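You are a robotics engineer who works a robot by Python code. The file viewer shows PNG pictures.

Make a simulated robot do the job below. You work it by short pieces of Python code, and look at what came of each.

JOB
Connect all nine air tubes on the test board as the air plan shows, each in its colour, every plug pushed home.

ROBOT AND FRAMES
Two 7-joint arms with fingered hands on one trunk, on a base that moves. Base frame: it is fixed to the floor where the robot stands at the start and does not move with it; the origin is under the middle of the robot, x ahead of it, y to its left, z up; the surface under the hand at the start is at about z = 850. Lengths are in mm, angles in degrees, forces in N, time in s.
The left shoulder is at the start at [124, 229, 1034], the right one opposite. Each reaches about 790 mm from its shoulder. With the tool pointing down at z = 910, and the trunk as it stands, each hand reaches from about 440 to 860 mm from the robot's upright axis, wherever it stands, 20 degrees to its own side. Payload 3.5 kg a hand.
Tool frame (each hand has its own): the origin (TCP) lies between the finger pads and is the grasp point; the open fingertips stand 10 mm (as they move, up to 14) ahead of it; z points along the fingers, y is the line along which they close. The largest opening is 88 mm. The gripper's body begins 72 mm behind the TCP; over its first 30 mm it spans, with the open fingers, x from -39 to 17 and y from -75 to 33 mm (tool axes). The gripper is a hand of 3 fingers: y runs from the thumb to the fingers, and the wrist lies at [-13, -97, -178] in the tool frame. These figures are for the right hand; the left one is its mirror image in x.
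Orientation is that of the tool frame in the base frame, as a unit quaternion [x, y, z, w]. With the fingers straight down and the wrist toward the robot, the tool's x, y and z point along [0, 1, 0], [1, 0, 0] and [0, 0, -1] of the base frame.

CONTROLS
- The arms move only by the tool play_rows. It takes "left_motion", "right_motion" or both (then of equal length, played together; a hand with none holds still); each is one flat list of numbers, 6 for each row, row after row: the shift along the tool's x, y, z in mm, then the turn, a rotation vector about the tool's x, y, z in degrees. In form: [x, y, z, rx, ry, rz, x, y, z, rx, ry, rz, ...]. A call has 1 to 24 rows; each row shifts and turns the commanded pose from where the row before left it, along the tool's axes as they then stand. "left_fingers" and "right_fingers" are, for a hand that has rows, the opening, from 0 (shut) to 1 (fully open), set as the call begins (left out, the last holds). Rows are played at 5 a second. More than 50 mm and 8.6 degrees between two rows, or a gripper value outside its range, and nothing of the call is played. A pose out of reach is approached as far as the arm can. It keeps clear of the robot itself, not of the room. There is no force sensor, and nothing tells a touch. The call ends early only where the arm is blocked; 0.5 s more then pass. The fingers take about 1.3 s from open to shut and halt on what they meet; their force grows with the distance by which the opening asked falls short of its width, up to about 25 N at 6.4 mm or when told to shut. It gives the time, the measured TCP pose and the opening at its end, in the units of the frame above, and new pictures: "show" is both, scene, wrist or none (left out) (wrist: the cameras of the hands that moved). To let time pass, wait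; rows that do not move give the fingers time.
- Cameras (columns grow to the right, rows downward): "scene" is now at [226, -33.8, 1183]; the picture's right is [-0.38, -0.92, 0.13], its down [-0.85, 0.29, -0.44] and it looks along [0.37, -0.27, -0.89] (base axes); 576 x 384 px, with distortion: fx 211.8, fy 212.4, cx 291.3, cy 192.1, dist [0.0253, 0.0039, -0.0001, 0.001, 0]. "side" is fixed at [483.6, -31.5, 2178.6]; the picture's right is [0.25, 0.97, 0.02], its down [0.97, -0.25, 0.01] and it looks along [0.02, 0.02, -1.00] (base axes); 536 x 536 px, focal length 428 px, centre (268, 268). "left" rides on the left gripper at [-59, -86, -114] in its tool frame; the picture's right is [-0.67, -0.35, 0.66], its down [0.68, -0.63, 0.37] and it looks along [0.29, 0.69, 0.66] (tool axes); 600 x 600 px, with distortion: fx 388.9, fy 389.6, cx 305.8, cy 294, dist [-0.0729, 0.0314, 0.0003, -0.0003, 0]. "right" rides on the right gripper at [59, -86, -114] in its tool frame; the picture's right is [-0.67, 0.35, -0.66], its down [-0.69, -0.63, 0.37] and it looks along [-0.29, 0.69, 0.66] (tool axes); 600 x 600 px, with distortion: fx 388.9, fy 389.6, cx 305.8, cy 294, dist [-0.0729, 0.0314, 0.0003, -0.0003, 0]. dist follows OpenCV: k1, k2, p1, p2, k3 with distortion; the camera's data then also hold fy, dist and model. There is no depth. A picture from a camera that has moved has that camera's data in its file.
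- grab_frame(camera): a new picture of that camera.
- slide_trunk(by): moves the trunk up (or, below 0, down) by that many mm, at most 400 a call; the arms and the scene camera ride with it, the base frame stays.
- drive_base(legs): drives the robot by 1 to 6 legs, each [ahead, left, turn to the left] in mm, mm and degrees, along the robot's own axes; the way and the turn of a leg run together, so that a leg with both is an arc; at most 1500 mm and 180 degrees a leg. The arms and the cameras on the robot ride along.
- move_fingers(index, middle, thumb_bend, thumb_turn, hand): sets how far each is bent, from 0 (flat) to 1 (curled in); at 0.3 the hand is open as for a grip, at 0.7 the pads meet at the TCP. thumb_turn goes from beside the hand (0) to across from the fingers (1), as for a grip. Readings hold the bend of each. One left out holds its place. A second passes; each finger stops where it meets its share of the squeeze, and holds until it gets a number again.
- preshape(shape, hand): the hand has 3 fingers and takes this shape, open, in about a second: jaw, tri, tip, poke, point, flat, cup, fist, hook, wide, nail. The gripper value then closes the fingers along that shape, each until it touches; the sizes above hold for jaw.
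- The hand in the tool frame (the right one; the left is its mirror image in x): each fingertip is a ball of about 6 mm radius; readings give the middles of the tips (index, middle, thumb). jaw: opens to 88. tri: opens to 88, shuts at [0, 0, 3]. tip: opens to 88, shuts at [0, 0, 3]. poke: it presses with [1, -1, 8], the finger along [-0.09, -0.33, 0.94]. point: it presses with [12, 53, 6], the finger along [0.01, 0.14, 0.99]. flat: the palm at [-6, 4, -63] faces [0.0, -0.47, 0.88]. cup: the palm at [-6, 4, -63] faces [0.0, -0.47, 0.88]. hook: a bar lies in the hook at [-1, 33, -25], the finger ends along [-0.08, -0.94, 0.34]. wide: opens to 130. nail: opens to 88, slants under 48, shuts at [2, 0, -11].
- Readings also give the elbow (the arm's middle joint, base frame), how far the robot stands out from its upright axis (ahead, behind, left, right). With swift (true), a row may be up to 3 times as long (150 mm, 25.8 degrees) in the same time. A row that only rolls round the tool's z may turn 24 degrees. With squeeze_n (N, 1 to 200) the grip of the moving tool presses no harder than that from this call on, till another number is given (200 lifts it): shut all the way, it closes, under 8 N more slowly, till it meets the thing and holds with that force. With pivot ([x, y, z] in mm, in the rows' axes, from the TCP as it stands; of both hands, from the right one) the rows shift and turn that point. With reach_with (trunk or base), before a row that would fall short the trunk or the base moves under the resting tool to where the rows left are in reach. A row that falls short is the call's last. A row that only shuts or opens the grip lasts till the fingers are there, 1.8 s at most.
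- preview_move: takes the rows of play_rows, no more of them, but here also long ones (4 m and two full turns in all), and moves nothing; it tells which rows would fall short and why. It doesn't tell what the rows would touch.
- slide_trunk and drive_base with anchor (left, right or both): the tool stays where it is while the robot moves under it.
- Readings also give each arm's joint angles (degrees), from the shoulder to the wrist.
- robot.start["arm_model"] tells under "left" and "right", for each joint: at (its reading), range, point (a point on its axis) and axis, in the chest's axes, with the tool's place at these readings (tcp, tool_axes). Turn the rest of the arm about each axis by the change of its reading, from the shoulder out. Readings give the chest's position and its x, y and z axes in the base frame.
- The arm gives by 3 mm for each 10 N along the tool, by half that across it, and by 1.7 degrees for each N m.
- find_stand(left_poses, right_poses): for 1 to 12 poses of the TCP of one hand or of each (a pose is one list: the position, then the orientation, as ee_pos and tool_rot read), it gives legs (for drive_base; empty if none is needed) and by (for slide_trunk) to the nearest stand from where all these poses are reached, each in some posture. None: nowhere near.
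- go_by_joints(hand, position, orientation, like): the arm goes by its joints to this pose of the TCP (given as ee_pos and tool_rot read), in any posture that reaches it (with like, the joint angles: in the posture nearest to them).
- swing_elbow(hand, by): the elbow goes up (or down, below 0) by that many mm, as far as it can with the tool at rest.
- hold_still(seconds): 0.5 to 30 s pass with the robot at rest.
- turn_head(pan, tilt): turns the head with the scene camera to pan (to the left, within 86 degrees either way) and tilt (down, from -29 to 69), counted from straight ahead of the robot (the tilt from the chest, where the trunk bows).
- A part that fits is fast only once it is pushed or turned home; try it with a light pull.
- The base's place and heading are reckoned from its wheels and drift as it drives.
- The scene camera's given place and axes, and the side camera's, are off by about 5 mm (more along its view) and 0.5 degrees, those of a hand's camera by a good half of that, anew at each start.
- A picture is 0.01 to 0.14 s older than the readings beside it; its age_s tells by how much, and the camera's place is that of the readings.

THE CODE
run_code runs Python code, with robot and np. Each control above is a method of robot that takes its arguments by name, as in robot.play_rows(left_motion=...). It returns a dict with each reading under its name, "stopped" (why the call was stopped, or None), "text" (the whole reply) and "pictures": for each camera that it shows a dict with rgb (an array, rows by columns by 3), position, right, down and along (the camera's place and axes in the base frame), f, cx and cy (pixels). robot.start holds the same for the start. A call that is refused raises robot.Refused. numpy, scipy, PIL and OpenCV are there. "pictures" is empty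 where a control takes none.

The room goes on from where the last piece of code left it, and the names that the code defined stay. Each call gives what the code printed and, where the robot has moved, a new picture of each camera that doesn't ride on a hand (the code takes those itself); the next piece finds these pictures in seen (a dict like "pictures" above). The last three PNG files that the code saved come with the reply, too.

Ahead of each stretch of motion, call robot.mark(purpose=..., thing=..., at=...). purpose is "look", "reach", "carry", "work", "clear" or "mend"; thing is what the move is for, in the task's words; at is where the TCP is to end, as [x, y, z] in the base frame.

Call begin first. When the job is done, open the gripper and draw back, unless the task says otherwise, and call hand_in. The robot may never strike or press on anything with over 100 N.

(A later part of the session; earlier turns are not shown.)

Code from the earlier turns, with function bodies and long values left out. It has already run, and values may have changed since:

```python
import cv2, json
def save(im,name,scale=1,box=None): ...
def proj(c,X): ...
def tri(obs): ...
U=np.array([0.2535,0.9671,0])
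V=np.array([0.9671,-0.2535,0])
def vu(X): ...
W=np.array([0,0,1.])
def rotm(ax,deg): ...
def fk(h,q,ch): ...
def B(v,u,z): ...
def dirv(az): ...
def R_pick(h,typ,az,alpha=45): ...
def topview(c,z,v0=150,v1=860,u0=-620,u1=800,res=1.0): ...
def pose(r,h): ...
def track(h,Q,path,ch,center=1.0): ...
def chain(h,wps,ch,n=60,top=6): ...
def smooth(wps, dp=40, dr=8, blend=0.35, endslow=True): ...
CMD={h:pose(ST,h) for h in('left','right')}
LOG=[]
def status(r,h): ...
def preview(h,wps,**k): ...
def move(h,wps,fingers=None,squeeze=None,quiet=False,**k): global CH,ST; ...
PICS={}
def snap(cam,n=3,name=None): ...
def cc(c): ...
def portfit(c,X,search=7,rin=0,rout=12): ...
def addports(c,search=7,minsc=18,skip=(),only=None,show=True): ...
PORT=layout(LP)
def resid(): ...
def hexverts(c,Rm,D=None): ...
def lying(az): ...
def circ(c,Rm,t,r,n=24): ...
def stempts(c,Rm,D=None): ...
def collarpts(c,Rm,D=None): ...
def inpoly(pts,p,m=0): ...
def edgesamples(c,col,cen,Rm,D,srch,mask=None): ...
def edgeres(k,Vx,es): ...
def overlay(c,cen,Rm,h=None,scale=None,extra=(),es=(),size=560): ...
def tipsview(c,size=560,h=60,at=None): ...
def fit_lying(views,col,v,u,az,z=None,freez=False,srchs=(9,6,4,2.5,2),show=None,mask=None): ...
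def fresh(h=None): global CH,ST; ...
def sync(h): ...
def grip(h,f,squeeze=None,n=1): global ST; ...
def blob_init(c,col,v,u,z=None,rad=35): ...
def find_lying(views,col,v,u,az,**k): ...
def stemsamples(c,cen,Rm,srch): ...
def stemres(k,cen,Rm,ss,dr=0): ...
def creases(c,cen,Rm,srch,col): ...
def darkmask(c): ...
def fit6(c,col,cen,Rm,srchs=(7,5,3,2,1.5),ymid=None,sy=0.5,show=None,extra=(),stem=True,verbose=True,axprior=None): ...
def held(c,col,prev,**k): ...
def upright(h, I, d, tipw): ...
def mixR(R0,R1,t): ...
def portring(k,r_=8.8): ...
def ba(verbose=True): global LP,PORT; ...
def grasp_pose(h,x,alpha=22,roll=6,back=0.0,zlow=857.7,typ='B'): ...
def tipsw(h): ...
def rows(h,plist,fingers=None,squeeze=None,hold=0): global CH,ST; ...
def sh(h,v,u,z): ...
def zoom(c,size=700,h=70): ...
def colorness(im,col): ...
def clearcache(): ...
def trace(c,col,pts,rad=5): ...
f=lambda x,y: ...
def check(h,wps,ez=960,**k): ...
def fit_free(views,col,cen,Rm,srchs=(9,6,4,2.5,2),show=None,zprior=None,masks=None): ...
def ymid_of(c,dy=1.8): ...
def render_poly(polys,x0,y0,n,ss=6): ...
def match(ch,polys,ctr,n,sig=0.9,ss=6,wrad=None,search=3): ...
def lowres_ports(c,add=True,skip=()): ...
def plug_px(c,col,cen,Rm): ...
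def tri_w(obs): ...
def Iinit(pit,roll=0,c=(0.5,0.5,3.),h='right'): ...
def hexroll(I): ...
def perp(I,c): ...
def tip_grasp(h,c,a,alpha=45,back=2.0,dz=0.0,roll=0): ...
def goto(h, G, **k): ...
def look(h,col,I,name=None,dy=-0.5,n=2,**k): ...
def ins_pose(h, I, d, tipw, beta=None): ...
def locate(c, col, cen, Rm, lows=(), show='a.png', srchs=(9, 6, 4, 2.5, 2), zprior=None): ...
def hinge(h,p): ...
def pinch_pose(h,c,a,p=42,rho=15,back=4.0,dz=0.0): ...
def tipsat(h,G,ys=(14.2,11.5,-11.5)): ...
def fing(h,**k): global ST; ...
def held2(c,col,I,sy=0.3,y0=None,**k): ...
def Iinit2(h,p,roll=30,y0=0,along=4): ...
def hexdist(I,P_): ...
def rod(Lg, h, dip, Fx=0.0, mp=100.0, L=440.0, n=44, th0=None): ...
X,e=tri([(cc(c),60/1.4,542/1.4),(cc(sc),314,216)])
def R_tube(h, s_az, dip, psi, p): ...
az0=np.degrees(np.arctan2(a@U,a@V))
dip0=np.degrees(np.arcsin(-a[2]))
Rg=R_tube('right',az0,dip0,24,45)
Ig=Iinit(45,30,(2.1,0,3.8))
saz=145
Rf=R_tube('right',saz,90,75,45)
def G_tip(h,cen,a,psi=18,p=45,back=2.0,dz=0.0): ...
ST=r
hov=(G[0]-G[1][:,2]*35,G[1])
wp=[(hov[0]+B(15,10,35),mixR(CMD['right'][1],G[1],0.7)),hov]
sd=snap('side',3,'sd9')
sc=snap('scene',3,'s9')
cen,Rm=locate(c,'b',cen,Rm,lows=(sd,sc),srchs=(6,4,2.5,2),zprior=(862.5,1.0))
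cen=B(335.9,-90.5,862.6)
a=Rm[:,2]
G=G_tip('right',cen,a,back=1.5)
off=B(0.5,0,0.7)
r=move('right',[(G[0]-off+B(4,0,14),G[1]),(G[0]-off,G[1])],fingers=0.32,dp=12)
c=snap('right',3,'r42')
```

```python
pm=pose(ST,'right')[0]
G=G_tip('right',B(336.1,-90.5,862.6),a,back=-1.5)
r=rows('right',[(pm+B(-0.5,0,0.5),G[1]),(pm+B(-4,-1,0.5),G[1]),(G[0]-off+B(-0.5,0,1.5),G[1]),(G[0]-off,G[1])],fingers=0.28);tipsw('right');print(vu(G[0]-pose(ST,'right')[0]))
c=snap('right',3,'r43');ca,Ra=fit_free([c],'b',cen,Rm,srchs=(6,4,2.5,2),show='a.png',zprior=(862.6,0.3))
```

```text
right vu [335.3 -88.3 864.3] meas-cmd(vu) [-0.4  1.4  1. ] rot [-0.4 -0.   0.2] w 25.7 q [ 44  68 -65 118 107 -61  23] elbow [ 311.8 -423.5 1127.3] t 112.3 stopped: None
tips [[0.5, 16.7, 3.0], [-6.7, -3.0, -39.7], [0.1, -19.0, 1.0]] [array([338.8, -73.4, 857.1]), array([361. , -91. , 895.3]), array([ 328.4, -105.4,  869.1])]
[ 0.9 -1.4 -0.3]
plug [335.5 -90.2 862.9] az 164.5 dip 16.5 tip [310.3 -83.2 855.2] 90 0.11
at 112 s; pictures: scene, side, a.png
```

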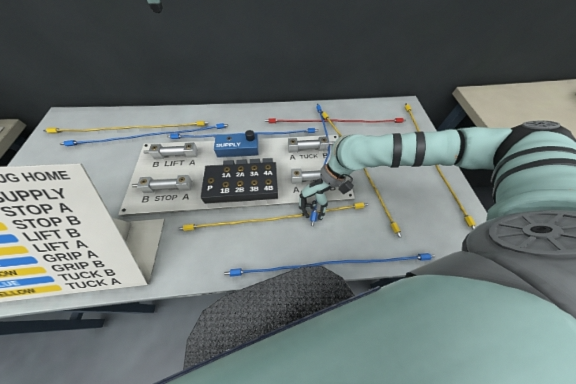

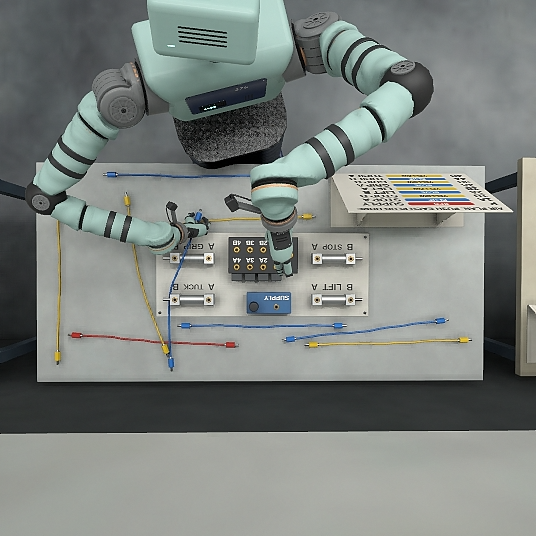

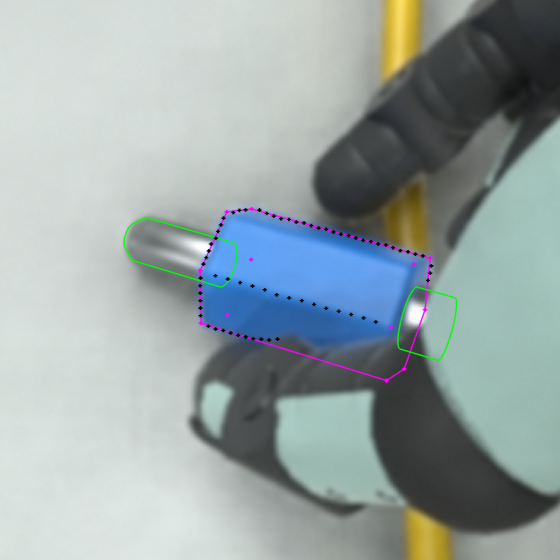

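```python
def look(h,col,I,name=None,y0=-0.4,n=1,**k):
    c=snap(h,n,name);mx=1 if h=='right' else -1;d=dict(c);d['tips']=np.array([[0.4*mx,10.5,2.6],[0,0,0],[0.2*mx,-10.5,2.0]])
    J=held(d,col,I,ymid=y0,sy=0.12,**k);J['pic']=c;J['p']=np.degrees(np.arctan2(J['a'][0]*mx,J['a'][2]));print('   ',perp(J,d));return J
r=rows('right',[sh('right',0.6,-0.6,-0.3)],fingers=0,squeeze=12,hold=5);tipsw('right')
tp,tR=pose(ST,'right');I1=look('right','b',dict(c=tR.T@(ca-tp),R=tR.T@Ra))
r=rows('right',[],fingers=0,squeeze=25,hold=5);tipsw('right')
I2=look('right','b',I1);save(np.hstack([I1['img'],I2['img']]),'a.png')
```

```text
right vu [337.3 -90.9 863.5] meas-cmd(vu) [ 1.  -0.6  0.5] rot [-0.3  0.1  0.3] w 10.5 q [ 44  68 -65 117 107 -61  22] elbow [ 311.8 -423.5 1127.3] t 114.4 stopped: None
tips [[1.2, 11.0, 2.3], [-7.7, -3.6, -48.4], [-0.1, -12.0, 3.0]] [array([338.8, -80.7, 858.9]), array([368.4, -93.9, 901.4]), array([ 331.8, -101.9,  864.5])]
in hand: centre [ 2.1 -0.4  0.3] axis pitch 46.8 yaw -1.7 tip [21.9 -1.2 18.9] n 43 19 14 med 0.19 dr 0.33 | world tilt 77.0
    along -0.1 y -0.4 out -2.7 roll 25
right vu [337.2 -90.9 863.4] meas-cmd(vu) [ 0.9 -0.6  0.4] rot [-0.3  0.1  0.3] w 9.3 q [ 44  68 -65 117 107 -61  22] elbow [ 314.  -424.  1128.3] t 115.7 stopped: None
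tips [[1.6, 10.3, 4.3], [-7.0, -1.8, -47.8], [0.0, -10.6, 2.1]] [array([337.1, -81.3, 857.5]), array([368. , -92. , 900.6]), array([ 332.5, -100.6,  864.8])]
in hand: centre [ 2.9 -0.4 -0.3] axis pitch 47.2 yaw -6.1 tip [22.8 -3.3 18.1] n 44 18 14 med 0.16 dr 0.35 | world tilt 78.7
    along 0.2 y -0.4 out -3.7 roll 29
at 116 s; pictures: scene, side, a.png
```

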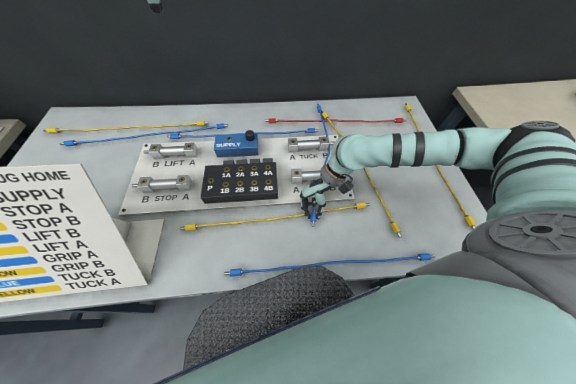

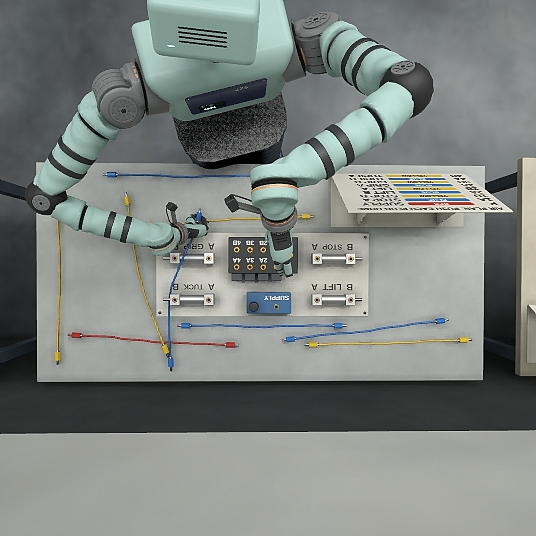

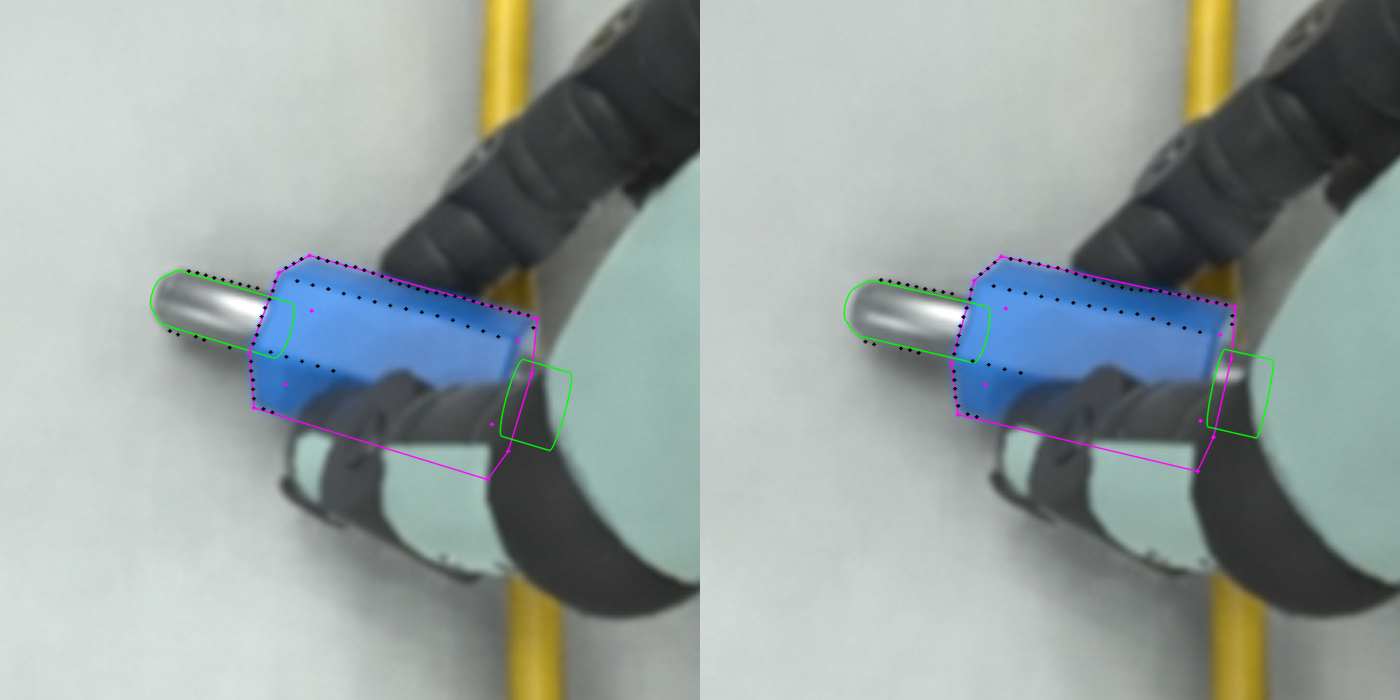

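```python
import time
sd=snap('side',3);sc=snap('scene',3);c=snap('right',3)
save(topview(cc(sd),857),'a.png')
save(sc,'b.png',2)
save(c,'c.png',1.5)
print({k:vu(v_) for k,v_ in PORT.items()})
```

```text
{'1A': array([489.9, 149.7, 896.5]), '1B': array([438. , 149.7, 896.5]), '2A': array([490. , 109.7, 896.5]), '2B': array([438. , 109.7, 896.5]), '3A': array([490. ,  69.8, 896.5]), '3B': array([438. ,  69.7, 896.5]), '4A': array([490. ,  29.8, 896.5]), '4B': array([438. ,  29.8, 896.5]), 'P': array([454. , 191.6, 896.5]), 'SUP': array([609.9, 149.8, 900.2]), 'STOPA': array([463.9, 273.5, 894.6]), 'STOPB': array([463.8, 375.4, 894.6]), 'LIFTA': array([588.6, 273.6, 894.6]), 'LIFTB': array([588.5, 375.5, 894.6]), 'GRIPA': array([464. , -54.1, 894.6]), 'GRIPB': array([ 464.1, -156. ,  894.6]), 'TUCKA': array([588.8, -54.1, 894.6]), 'TUCKB': array([ 588.8, -156. ,  894.6])}
at 118 s; pictures: a.png, b.png, c.png
```

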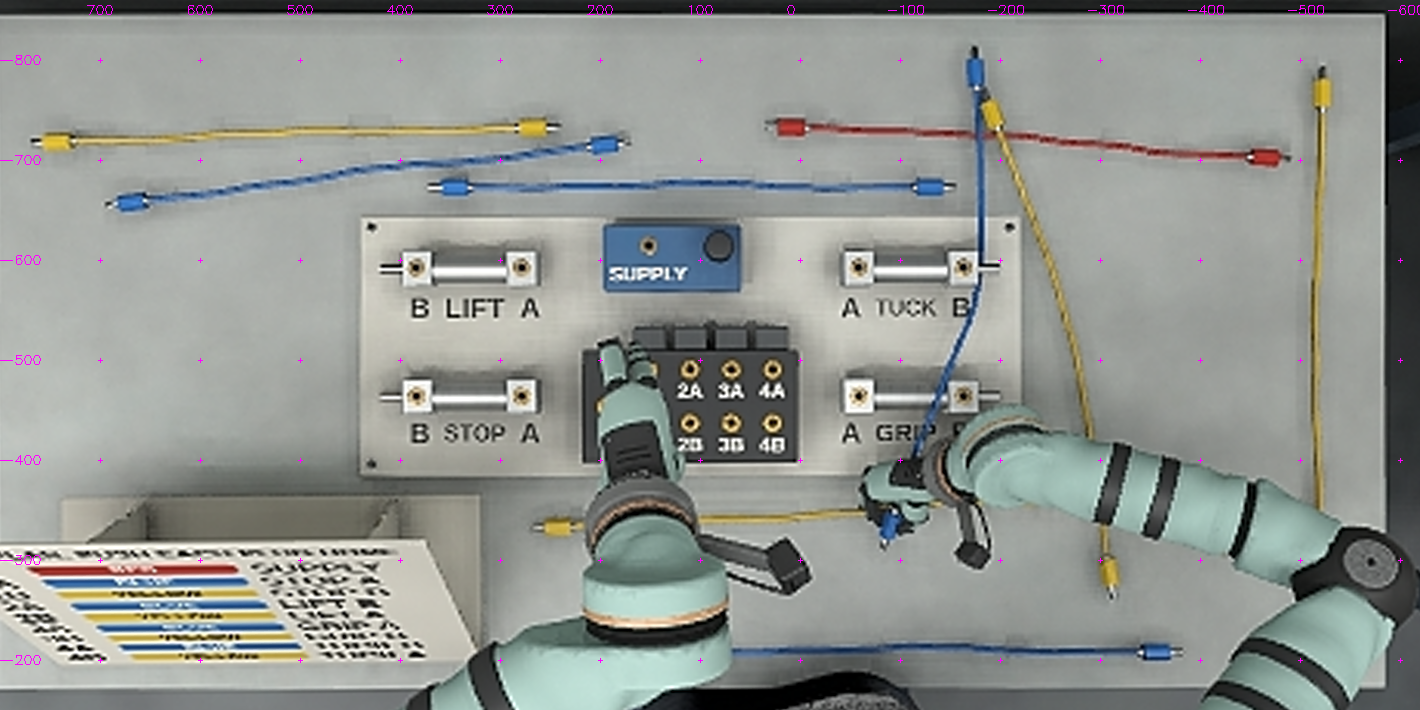

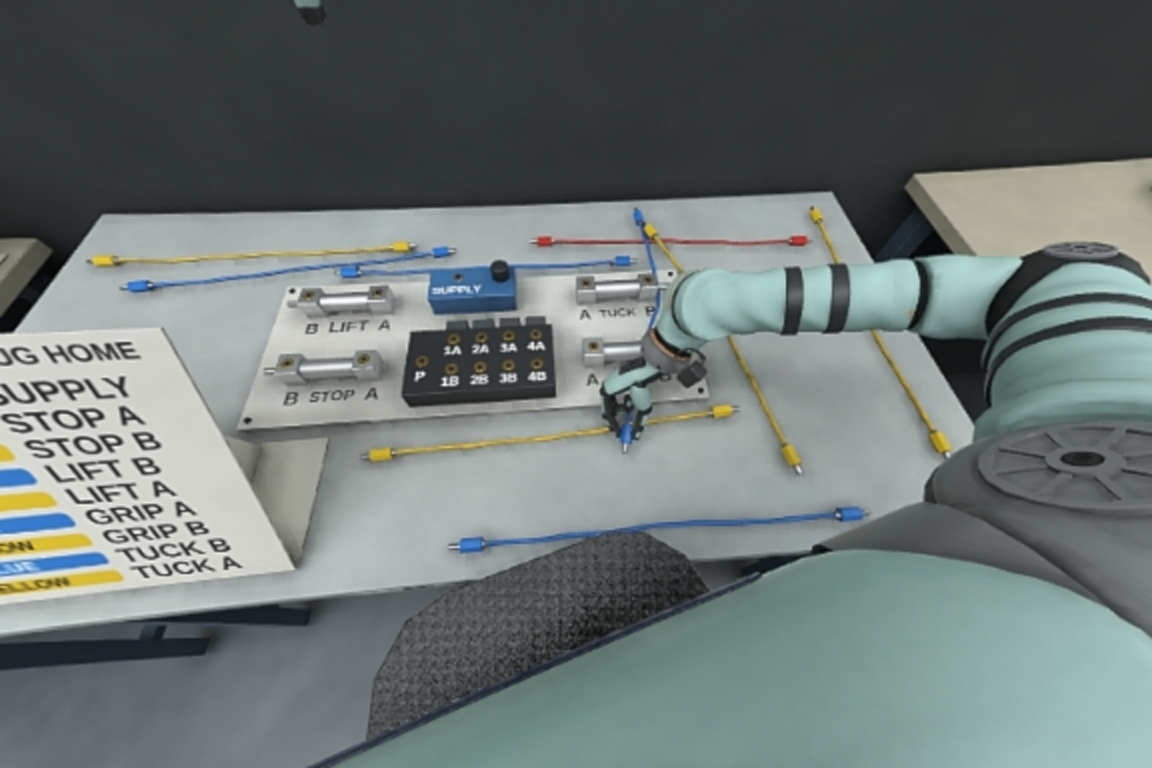

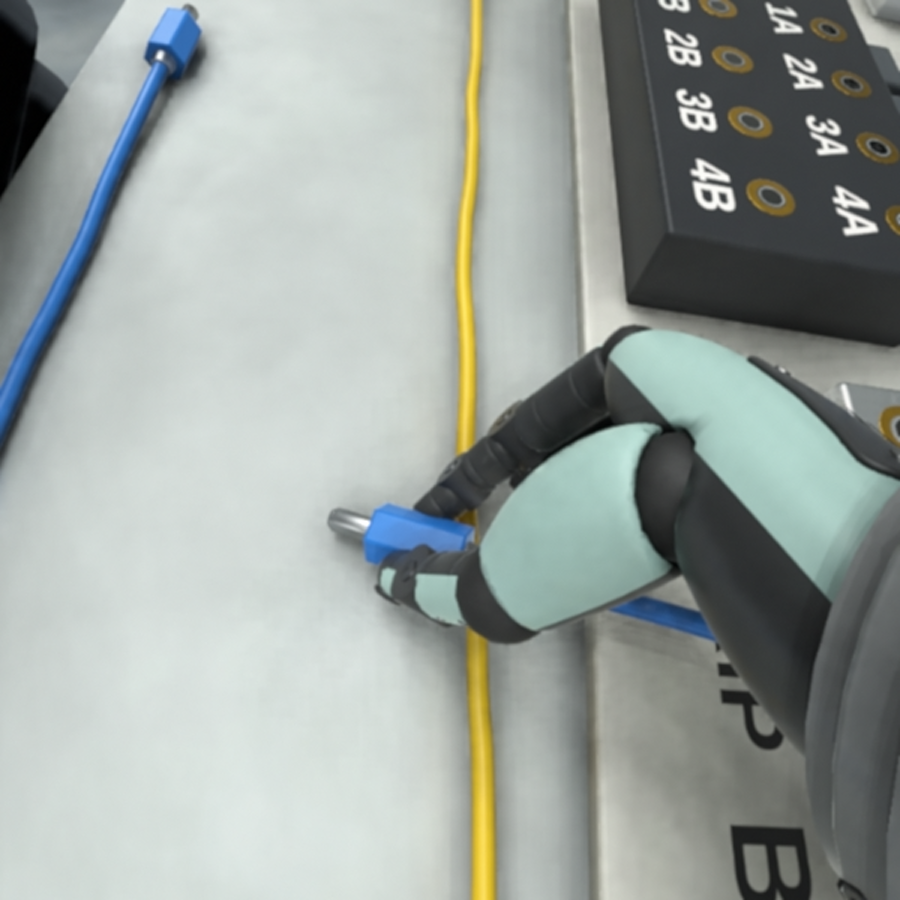

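```python
az0=float(np.degrees(np.arctan2(a@U,a@V)));print(az0)
wps=[(G[0]+B(0,0,45),R_tube('right',az0,8,35,45)),(B(355,-45,965),R_tube('right',160,8,70,45)),(B(420,0,985),R_tube('right',150,45,75,45))]
ok,T=check('right',wps);assert ok
Rf=R_tube('right',145,90,75,45)
robot.mark(purpose='carry',thing='blue tube, plug to port 4A',at=(PORT['4A']+W*27).tolist())
move('right',wps)
I3=look('right','b',I2,'l3')
sd=snap('side',1);sc=snap('scene',1)
save(I3['img'],'a.png');save(I3['pic'],'c.png',1.3);save(sc,'b.png',2)
```

```text
164.96311094509787
track {'Q': [100.0, 36.0, -99.0, 88.0, 141.0, -111.0, 108.0], 'err': 0.0, 'mg': 17.0, 'ez': 1132.0, 'card': 236.0, 'self': 183.0, 'trav': 87.0}
13 rows: every row is in reach
right vu [4.201e+02 1.000e-01 9.854e+02] meas-cmd(vu) [0.3 0.1 0.4] rot [-0.1  0.3  0.3] w 9.1 q [ 103   36 -102   89  142 -107  106] elbow [ 407.1 -184.3 1286.3] t 120.8 stopped: None
in hand: centre [-0.3 -0.4  8.5] axis pitch 75.8 yaw 1.0 tip [26.1  0.1 15.2] n 14 5 16 med 0.14 dr 0.43 | world tilt 58.3
    along 0.9 y -0.4 out 6.1 roll 20
at 123 s; pictures: scene, side, a.png, c.png, b.png
```

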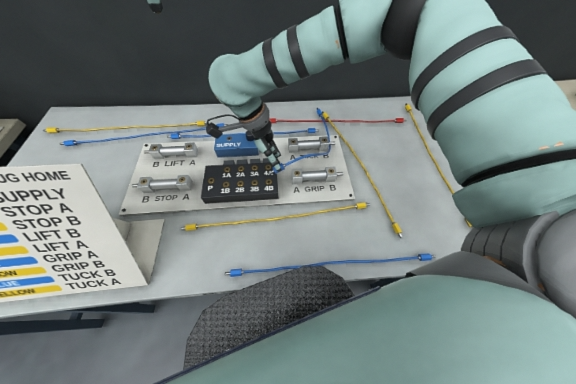

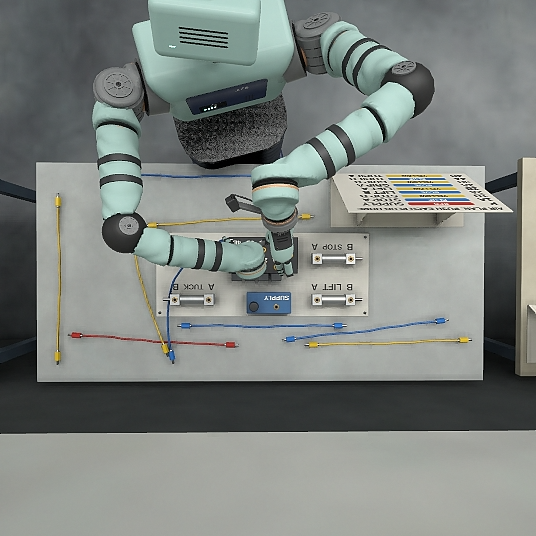

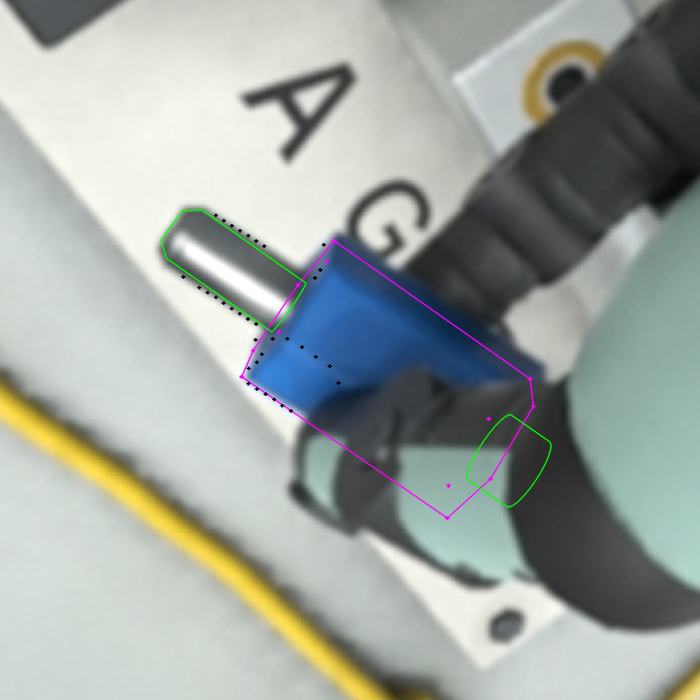

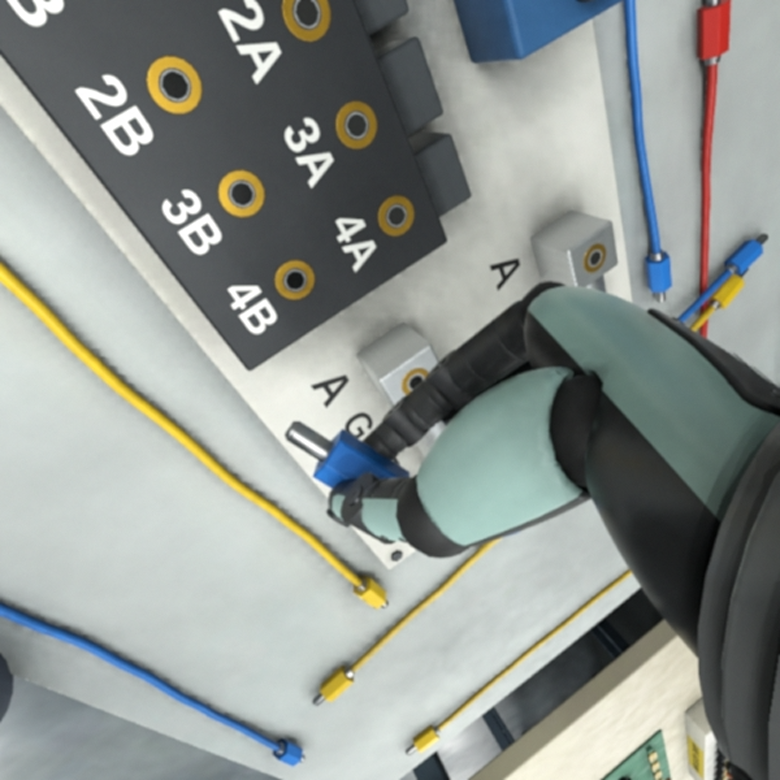

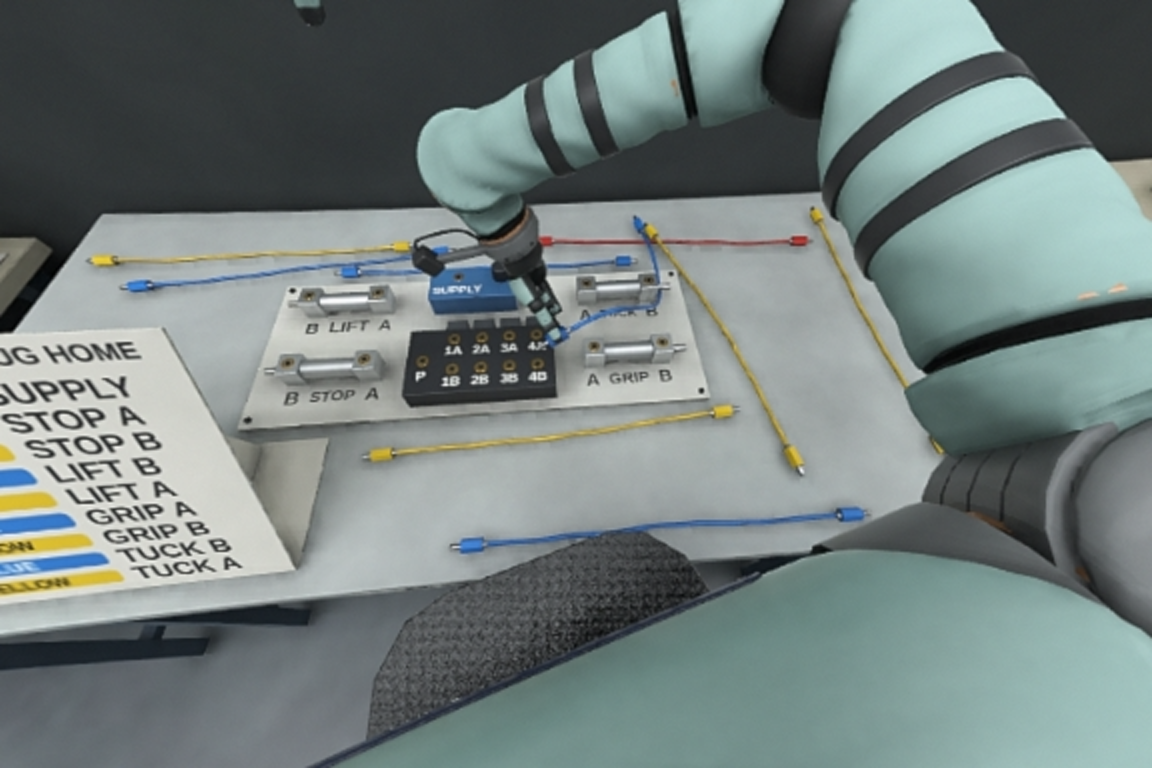

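```python
I3b=look('right','b',Iinit(72,29,(0,-0.4,5)),'l3b')
I3c=look('right','b',I3b,'l3c')
print(vu(I3c['cw']),vu(I3c['Rw'][:,2]*100))
sc=snap('scene',4)
save(np.hstack([I3b['img'],I3c['img']]),'a.png');save(sc,'b.png',5,(230,90,380,200))
save(topview(cc(snap('side',3)),880,380,860,-320,200,0.6),'c.png')
```

```text
in hand: centre [ 0.3 -0.3  9.4] axis pitch 102.2 yaw -2.9 tip [26.9 -1.7  3.6] n 24 4 11 med 0.39 dr 0.37 | world tilt 78.8
    along -1.5 y -0.3 out 6.9 roll 14
in hand: centre [ 1.4 -0.5  6.2] axis pitch 101.2 yaw -6.8 tip [28.  -3.7  1. ] n 19 3 14 med 0.11 dr 0.38 | world tilt 80.9
    along 0.4 y -0.5 out 4.0 roll 23
[415.4  -1.1 981.2] [-14.9  97.6 -15.8]
at 130 s; pictures: a.png, b.png, c.png
```

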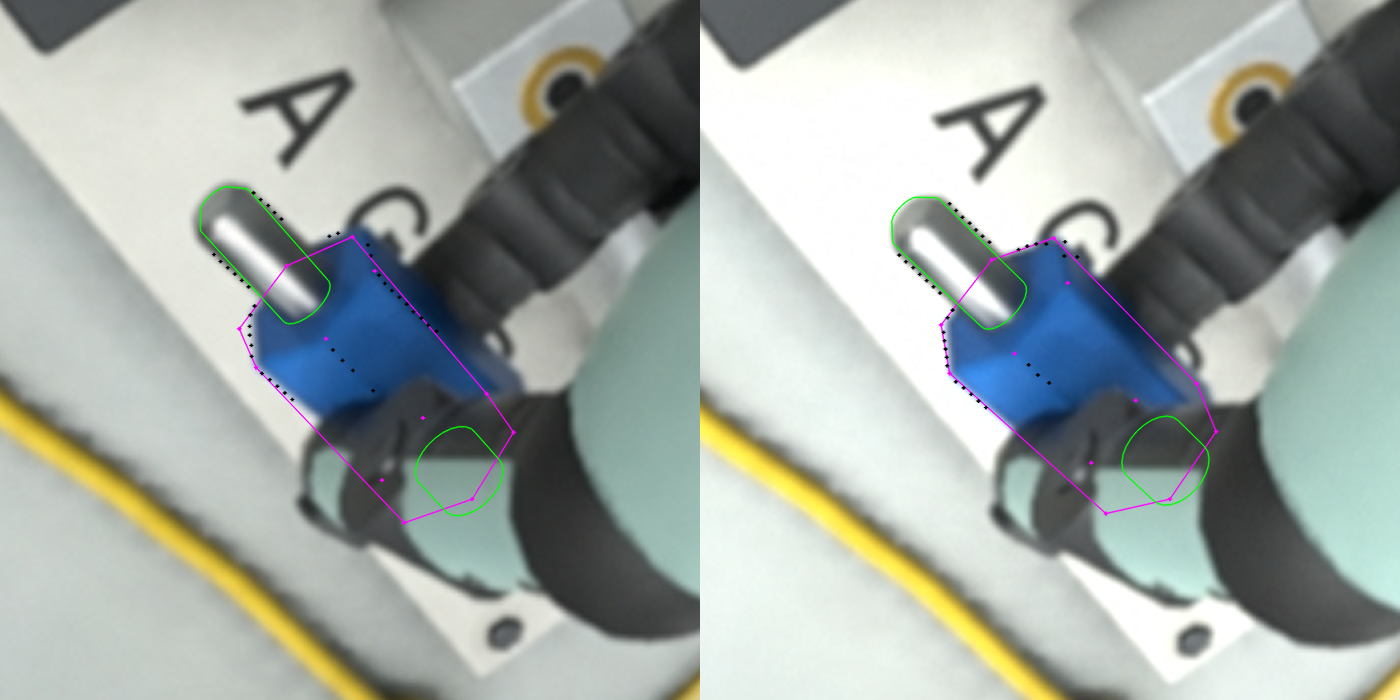

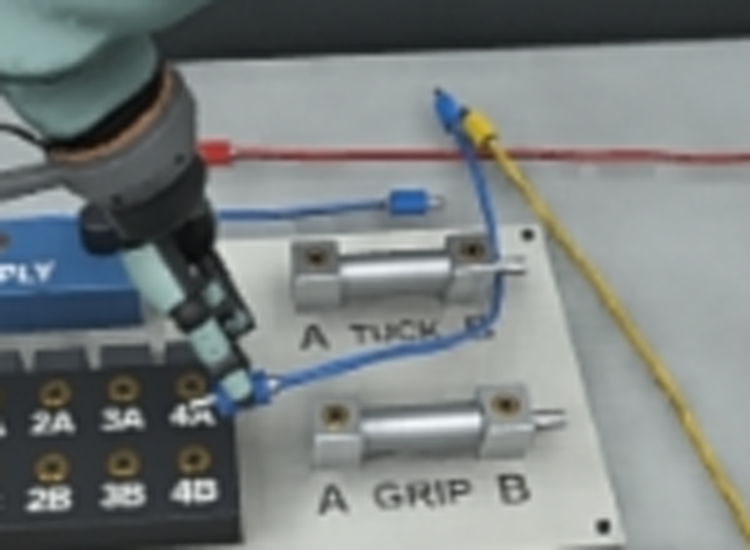

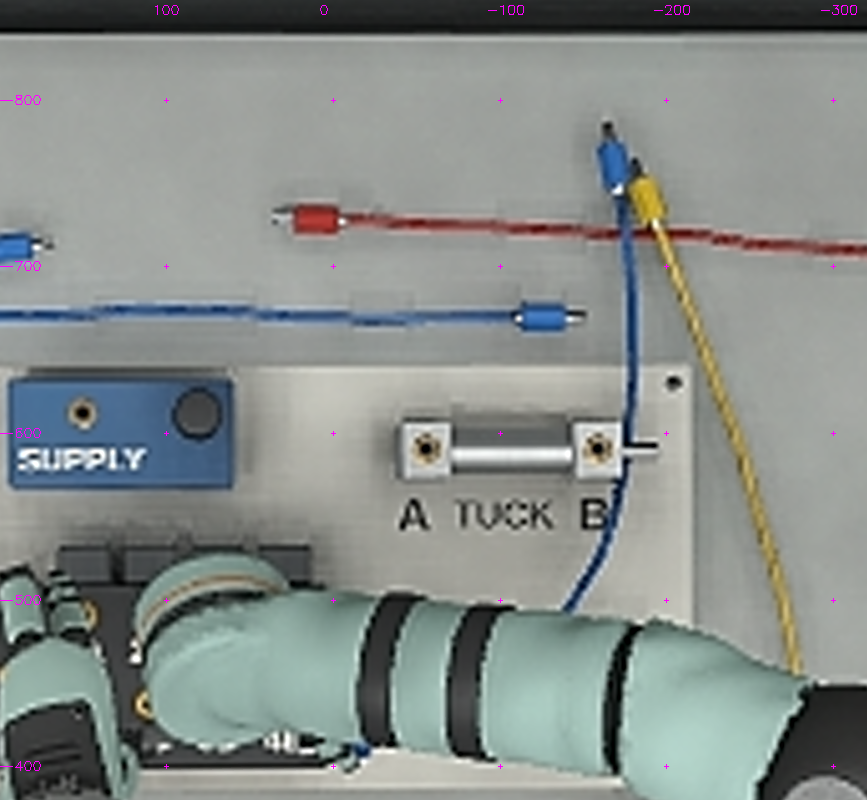

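```python
print(ST['text'])
print(I2['c'],I2['a'],I3['c'],I3c['c'])
import re
seen_=[]
for t in LOG:
    m=re.search(r'right_fingertips[^\]]*\][^\]]*\][^\]]*\]\]',t);b=re.search(r'right_bend[^\n]*?\}',t) or re.search(r'right_bend[^\]]*\]',t)
    if m: print(m.group(0)[17:],b.group(0)[10:] if b else '')
```

```text
time_s: 120.8
left_ee_pos: [468.3, 16.6, 1301.7]
left_tool_rot: [0.706, 0.708, 0.0, 0.001]
left_grip_width: 87.7
left_shape: jaw
left_bend: [0.3, 0.3, 0.3, 0.97]
left_fingertips: [[-5.2, 49.4, 2.2], [10.1, 50.2, 3.0], [-0.3, -49.6, 0.6]]
left_joint angles: [135.8, 47.5, -89.2, 93.0, 128.0, -97.0, 103.7]
left_elbow: [257.9, 293.3, 1453.3]
right_ee_pos: [406.5, -106.5, 985.4]
right_tool_rot: [0.702, 0.568, -0.396, -0.164]
right_grip_width: 9.1
right_shape: tip
right_bend: [0.66, 1.0, 0.66, 1.0]
right_fingertips: [[0.1, 10.3, 3.1], [-6.7, -2.0, -50.1], [0.5, -12.3, 3.4]]
right_joint angles: [103.0, 35.7, -102.3, 89.1, 141.6, -107.4, 106.4]
right_elbow: [347.1, -281.6, 1286.3]
right joints allow a turn about the tool's z of: [40.0, -100.0]
trunk travel left (down, up): [-285.0, 170.0]
robot x, y, heading: [2.3, -6.3, -0.1]
stands out: [531.0, 230.0, 357.0, 353.0]
chest position: [-2.3, -1.5, 1211.4]
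chest axes: [[0.9969, 0.0, -0.0793], [0.0, 1.0, 0.0003], [0.0793, -0.0003, 0.9969]]
head pan, tilt: [-20.0, 55.0]
[ 2.91302361 -0.39775321 -0.31068451] [ 0.72926769 -0.10553961  0.67603996] [-0.3496221  -0.39103693  8.48042895] [ 1.44198374 -0.45832489  6.21503639]
 [[5.5, 26.6, 4.1], [-9.0, 28.5, 2.7], [0.2, -28.7, 2.2]] : [0.5, 0.5, 0.51, 1.0]
 [[5.5, 26.6, 4.1], [-9.0, 28.5, 2.7], [0.2, -28.7, 2.2]] : [0.5, 0.5, 0.51, 1.0]
 [[5.0, 20.7, 3.6], [-9.2, 22.1, 3.3], [0.1, -23.4, 3.0]] : [0.56, 0.56, 0.53, 1.0]
 [[5.4, 9.0, 2.2], [-9.9, 14.1, 2.1], [2.9, -6.7, 0.0]] : [0.7, 0.64, 0.64, 1.0]
 [[5.6, -0.2, 3.0], [-10.5, 5.2, 2.9], [-2.1, 4.5, -0.8]] : [0.71, 0.7, 0.71, 1.0]
 [[1.6, 16.7, 2.9], [-6.8, -2.4, -41.5], [-0.2, -20.3, 1.7]] : [0.6, 0.94, 0.56, 1.0]
 [[0.2, 24.0, 3.2], [-6.6, -3.5, -40.6], [1.2, -22.9, 2.7]] : [0.54, 0.93, 0.56, 1.0]
 [[0.0, 17.4, 3.6], [-6.6, -3.5, -40.6], [1.4, -17.2, 2.7]] : [0.59, 0.93, 0.59, 1.0]
 [[1.3, 12.1, 2.7], [-6.4, -2.8, -45.9], [0.6, -12.4, 2.0]] : [0.64, 0.98, 0.64, 1.0]
 [[3.0, 8.1, 2.5], [-7.1, -1.9, -48.6], [1.4, -8.3, 2.0]] : [0.69, 1.0, 0.67, 1.0]
 [[1.4, 8.8, 2.7], [-7.1, -1.9, -48.6], [2.3, -9.4, 2.1]] : [0.68, 1.0, 0.67, 1.0]
 [[-0.1, 9.5, 4.0], [-7.2, -3.7, -46.1], [0.5, -10.4, 3.3]] : [0.65, 0.98, 0.67, 1.0]
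 [[0.2, 20.6, 3.9], [-6.5, -3.0, -39.6], [0.3, -23.2, 3.5]] : [0.55, 0.93, 0.57, 1.0]
 [[0.2, 20.6, 3.9], [-6.5, -3.0, -39.6], [0.3, -23.2, 3.5]] : [0.55, 0.93, 0.57, 1.0]
 [[5.3, 21.3, 3.1], [-9.0, 22.1, 3.2], [0.4, -21.7, 1.8]] : [0.57, 0.56, 0.54, 1.0]
 [[4.7, 9.7, 3.3], [-8.8, 12.6, 2.9], [-0.4, -12.7, 2.4]] : [0.67, 0.65, 0.63, 1.0]
 [[4.6, 9.0, 2.9], [-9.7, 10.9, 3.6], [0.3, -13.3, 2.1]] : [0.67, 0.65, 0.63, 1.0]
 [[5.5, 3.1, 3.1], [-9.7, 2.1, 2.1], [-1.2, -1.7, 1.7]] : [0.7, 0.71, 0.71, 1.0]
 [[5.0, 22.9, 4.1], [-9.3, 23.1, 3.9], [-0.4, -25.3, 2.8]] : [0.54, 0.54, 0.55, 1.0]
 [[0.3, 20.5, 2.7], [-6.4, -2.8, -40.6], [0.1, -22.0, 2.7]] : [0.57, 0.93, 0.56, 1.0]
 [[0.0, 11.8, 2.6], [-7.4, -3.2, -43.1], [0.6, -12.0, 1.6]] : [0.64, 0.96, 0.65, 1.0]
 [[2.4, 2.9, 2.5], [-7.4, -3.2, -43.1], [-2.2, -1.9, 0.4]] : [0.7, 0.95, 0.7, 1.0]
 [[-0.8, 23.7, 2.9], [-7.1, -3.3, -39.1], [-0.4, -23.7, 3.2]] : [0.53, 0.93, 0.56, 1.0]
 [[1.3, 18.2, 2.0], [-7.1, -3.3, -39.1], [-0.4, -23.7, 3.2]] : [0.6, 0.93, 0.56, 1.0]
 [[-0.2, 20.9, 2.9], [-7.1, -3.3, -39.1], [-0.4, -23.7, 3.2]] : [0.56, 0.93, 0.56, 1.0]
 [[1.2, 17.0, 3.3], [-7.0, -3.1, -39.4], [-0.2, -19.4, 2.5]] : [0.6, 0.93, 0.59, 1.0]
 [[1.0, 16.0, 3.1], [-7.1, -3.5, -39.0], [-0.2, -19.4, 2.5]] : [0.6, 0.93, 0.59, 1.0]
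 [[0.9, 11.6, 3.1], [-7.1, -2.6, -43.0], [0.0, -11.2, 2.1]] : [0.66, 0.96, 0.65, 1.0]
 [[0.7, 11.9, 2.9], [-6.7, -1.6, -48.0], [0.0, -11.2, 2.1]] : [0.64, 1.0, 0.65, 1.0]
 [[-0.2, 10.7, 2.7], [-7.7, -2.2, -46.9], [-0.9, -12.1, 2.9]] : [0.66, 0.99, 0.65, 1.0]
 [[-0.1, 11.4, 2.2], [-6.7, -2.5, -49.7], [3.5, -12.1, 1.9]] : [0.66, 1.0, 0.65, 1.0]
 [[5.4, 8.1, 2.9], [-6.7, -2.5, -49.7], [-1.9, -8.7, 2.1]] : [0.68, 1.0, 0.66, 1.0]
 [[1.0, 9.0, 2.3], [-6.7, -2.5, -49.7], [1.4, -10.0, 2.3]] : [0.69, 1.0, 0.66, 1.0]
 [[-0.1, 23.4, 2.9], [-7.1, -2.7, -39.6], [1.2, -24.4, 1.8]] : [0.54, 0.93, 0.53, 1.0]
 [[-0.5, 24.7, 2.9], [-7.1, -2.7, -39.6], [1.2, -24.4, 1.8]] : [0.54, 0.93, 0.53, 1.0]
 [[5.1, 16.0, 2.7], [-8.9, 18.1, 2.7], [-0.3, -21.9, 1.7]] : [0.62, 0.59, 0.55, 1.0]
 [[4.7, 19.9, 4.9], [-8.6, 20.8, 3.3], [0.4, -21.3, 2.5]] : [0.57, 0.57, 0.57, 1.0]
 [[5.3, 18.3, 3.6], [-8.7, 16.9, 4.1], [0.7, -8.0, 3.1]] : [0.59, 0.59, 0.69, 1.0]
 [[5.3, 18.3, 3.6], [-8.7, 16.9, 4.1], [0.7, -8.0, 3.1]] : [0.59, 0.59, 0.69, 1.0]
 [[5.3, 18.3, 3.6], [-10.5, 13.5, 6.3], [-1.8, -8.6, 3.1]] : [0.59, 0.6, 0.69, 1.0]
 [[5.3, 18.3, 3.6], [-10.9, 13.2, 5.9], [-2.1, -10.0, 1.6]] : [0.59, 0.61, 0.67, 1.0]
 [[5.6, 12.2, 2.4], [-10.4, 14.0, 6.0], [-0.8, -7.6, 1.9]] : [0.64, 0.6, 0.68, 1.0]
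 [[5.0, 11.8, 3.7], [-10.8, 10.4, 4.3], [-1.5, -7.9, 1.9]] : [0.64, 0.63, 0.69, 1.0]
 [[-0.1, 13.5, 2.9], [-6.7, -3.0, -39.7], [0.4, -14.7, 0.8]] : [0.64, 0.93, 0.6, 1.0]
 [[0.4, 18.2, 3.6], [-6.7, -3.0, -39.7], [0.2, -21.0, 2.0]] : [0.59, 0.93, 0.57, 1.0]
 [[0.5, 16.7, 3.0], [-6.7, -3.0, -39.7], [0.1, -19.0, 1.0]] : [0.6, 0.93, 0.58, 1.0]
 [[1.2, 11.0, 2.3], [-7.7, -3.6, -48.4], [-0.1, -12.0, 3.0]] : [0.65, 0.99, 0.65, 1.0]
 [[1.6, 10.3, 4.3], [-7.0, -1.8, -47.8], [0.0, -10.6, 2.1]] : [0.65, 1.0, 0.66, 1.0]
 [[0.1, 10.3, 3.1], [-6.7, -2.0, -50.1], [0.5, -12.3, 3.4]] : [0.66, 1.0, 0.66, 1.0]
at 130 s; pictures: none, as the robot has not moved
```

```python
c=snap('right',3)
def mark(c):
    k=cc(c);tp,tR=c['tool'];im=zoom(c,600,60);s=600/120
    for o,col in[((0.3,10.3,2.8),(255,0,0)),((0.3,-11.5,2.5),(255,255,0)),((0.3,-0.4,2.6),(0,255,0))]:
        q=proj(k,tp+tR@np.array(o));x=(q[0]-(275-60)+.5)*s;y=(q[1]-(370-60)+.5)*s
        cv2.drawMarker(im,(int(x),int(y)),col,cv2.MARKER_CROSS,8,1)
        if o[1]!=-0.4: cv2.circle(im,(int(x),int(y)),int(6*389/np.linalg.norm(tp+tR@np.array(o)-k['position'])*s),col,1)
    return im
save(np.hstack([mark(I2['pic']),mark(PICS['l3']),mark(c)]),'a.png')
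save(I2['img'],'b.png')
```

```text
at 130 s; pictures: a.png, b.png
```

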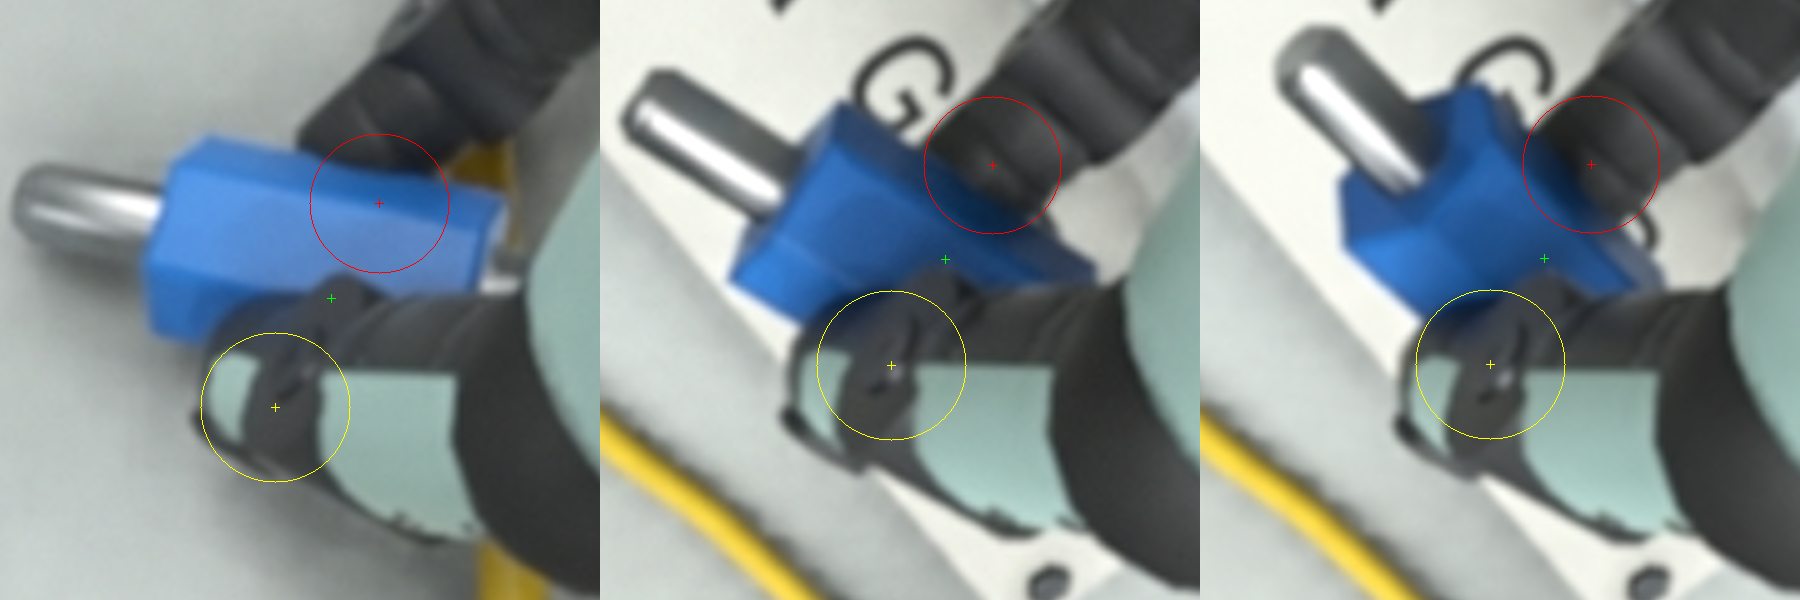

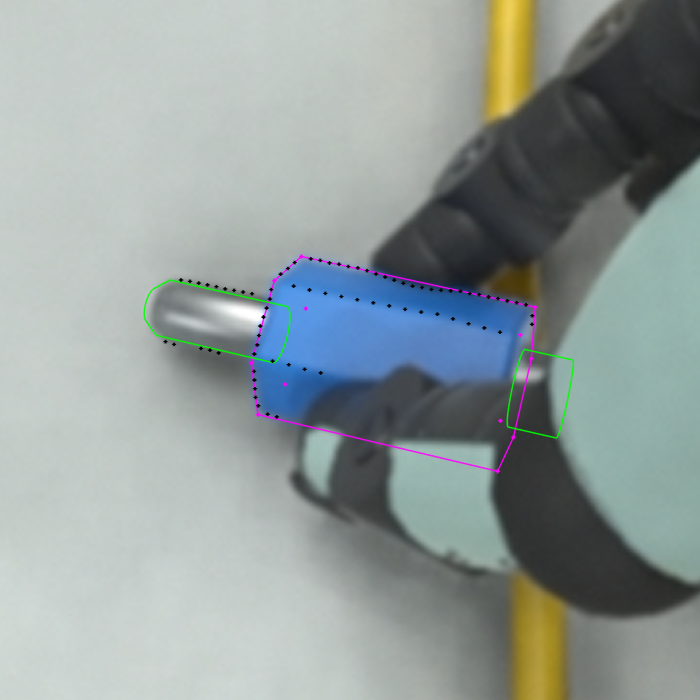

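```python
# tool pose from the picture's own camera data (rigid mount)
c=snap('right',1);tp,tR=pose(ST,'right')
def mount_from(pic,tp,tR): return tR.T@(np.array(pic['position'])-tp),tR.T@np.stack([pic['right'],pic['down'],pic['along']],1)
MNT={}
for h in('left','right'):
    if h in robot.start['pictures']:
        MNT[h]=mount_from(robot.start['pictures'][h],*pose(robot.start,h));print(h,MNT[h][0].round(2),MNT[h][1].T.round(4).tolist())
print(mount_from(c,tp,tR))
Rl=R_tube('right',160,5,-20,55)
wps=[(B(365,-45,950),mixR(CMD['right'][1],Rl,0.6)),(B(312,-75,882),Rl)]
ok,T=check('right',wps);print(ok)
```

```text
left [ -58.26  -85.38 -113.46] [[-0.6702, -0.3485, 0.6551], [0.6852, -0.6299, 0.3658], [0.2851, 0.6941, 0.6609]]
right [  58.06  -86.06 -115.2 ] [[-0.6683, 0.3498, -0.6566], [-0.6876, -0.6274, 0.3655], [-0.2841, 0.6957, 0.6597]]
(array([  59.39429109,  -87.78557319, -114.22579098]), array([[-0.66842781, -0.68602154, -0.28715569],
       [ 0.34668253, -0.62911543,  0.69575663],
       [-0.65806627,  0.36545735,  0.65834867]]))
track {'Q': [17.0, 72.0, -50.0, 120.0, 134.0, -35.0, -44.0], 'err': 0.0, 'mg': 13.0, 'ez': 1102.0, 'card': 244.0, 'self': 154.0, 'trav': 169.0}
14 rows: every row is in reach
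True
at 130 s; pictures: scene, side
```

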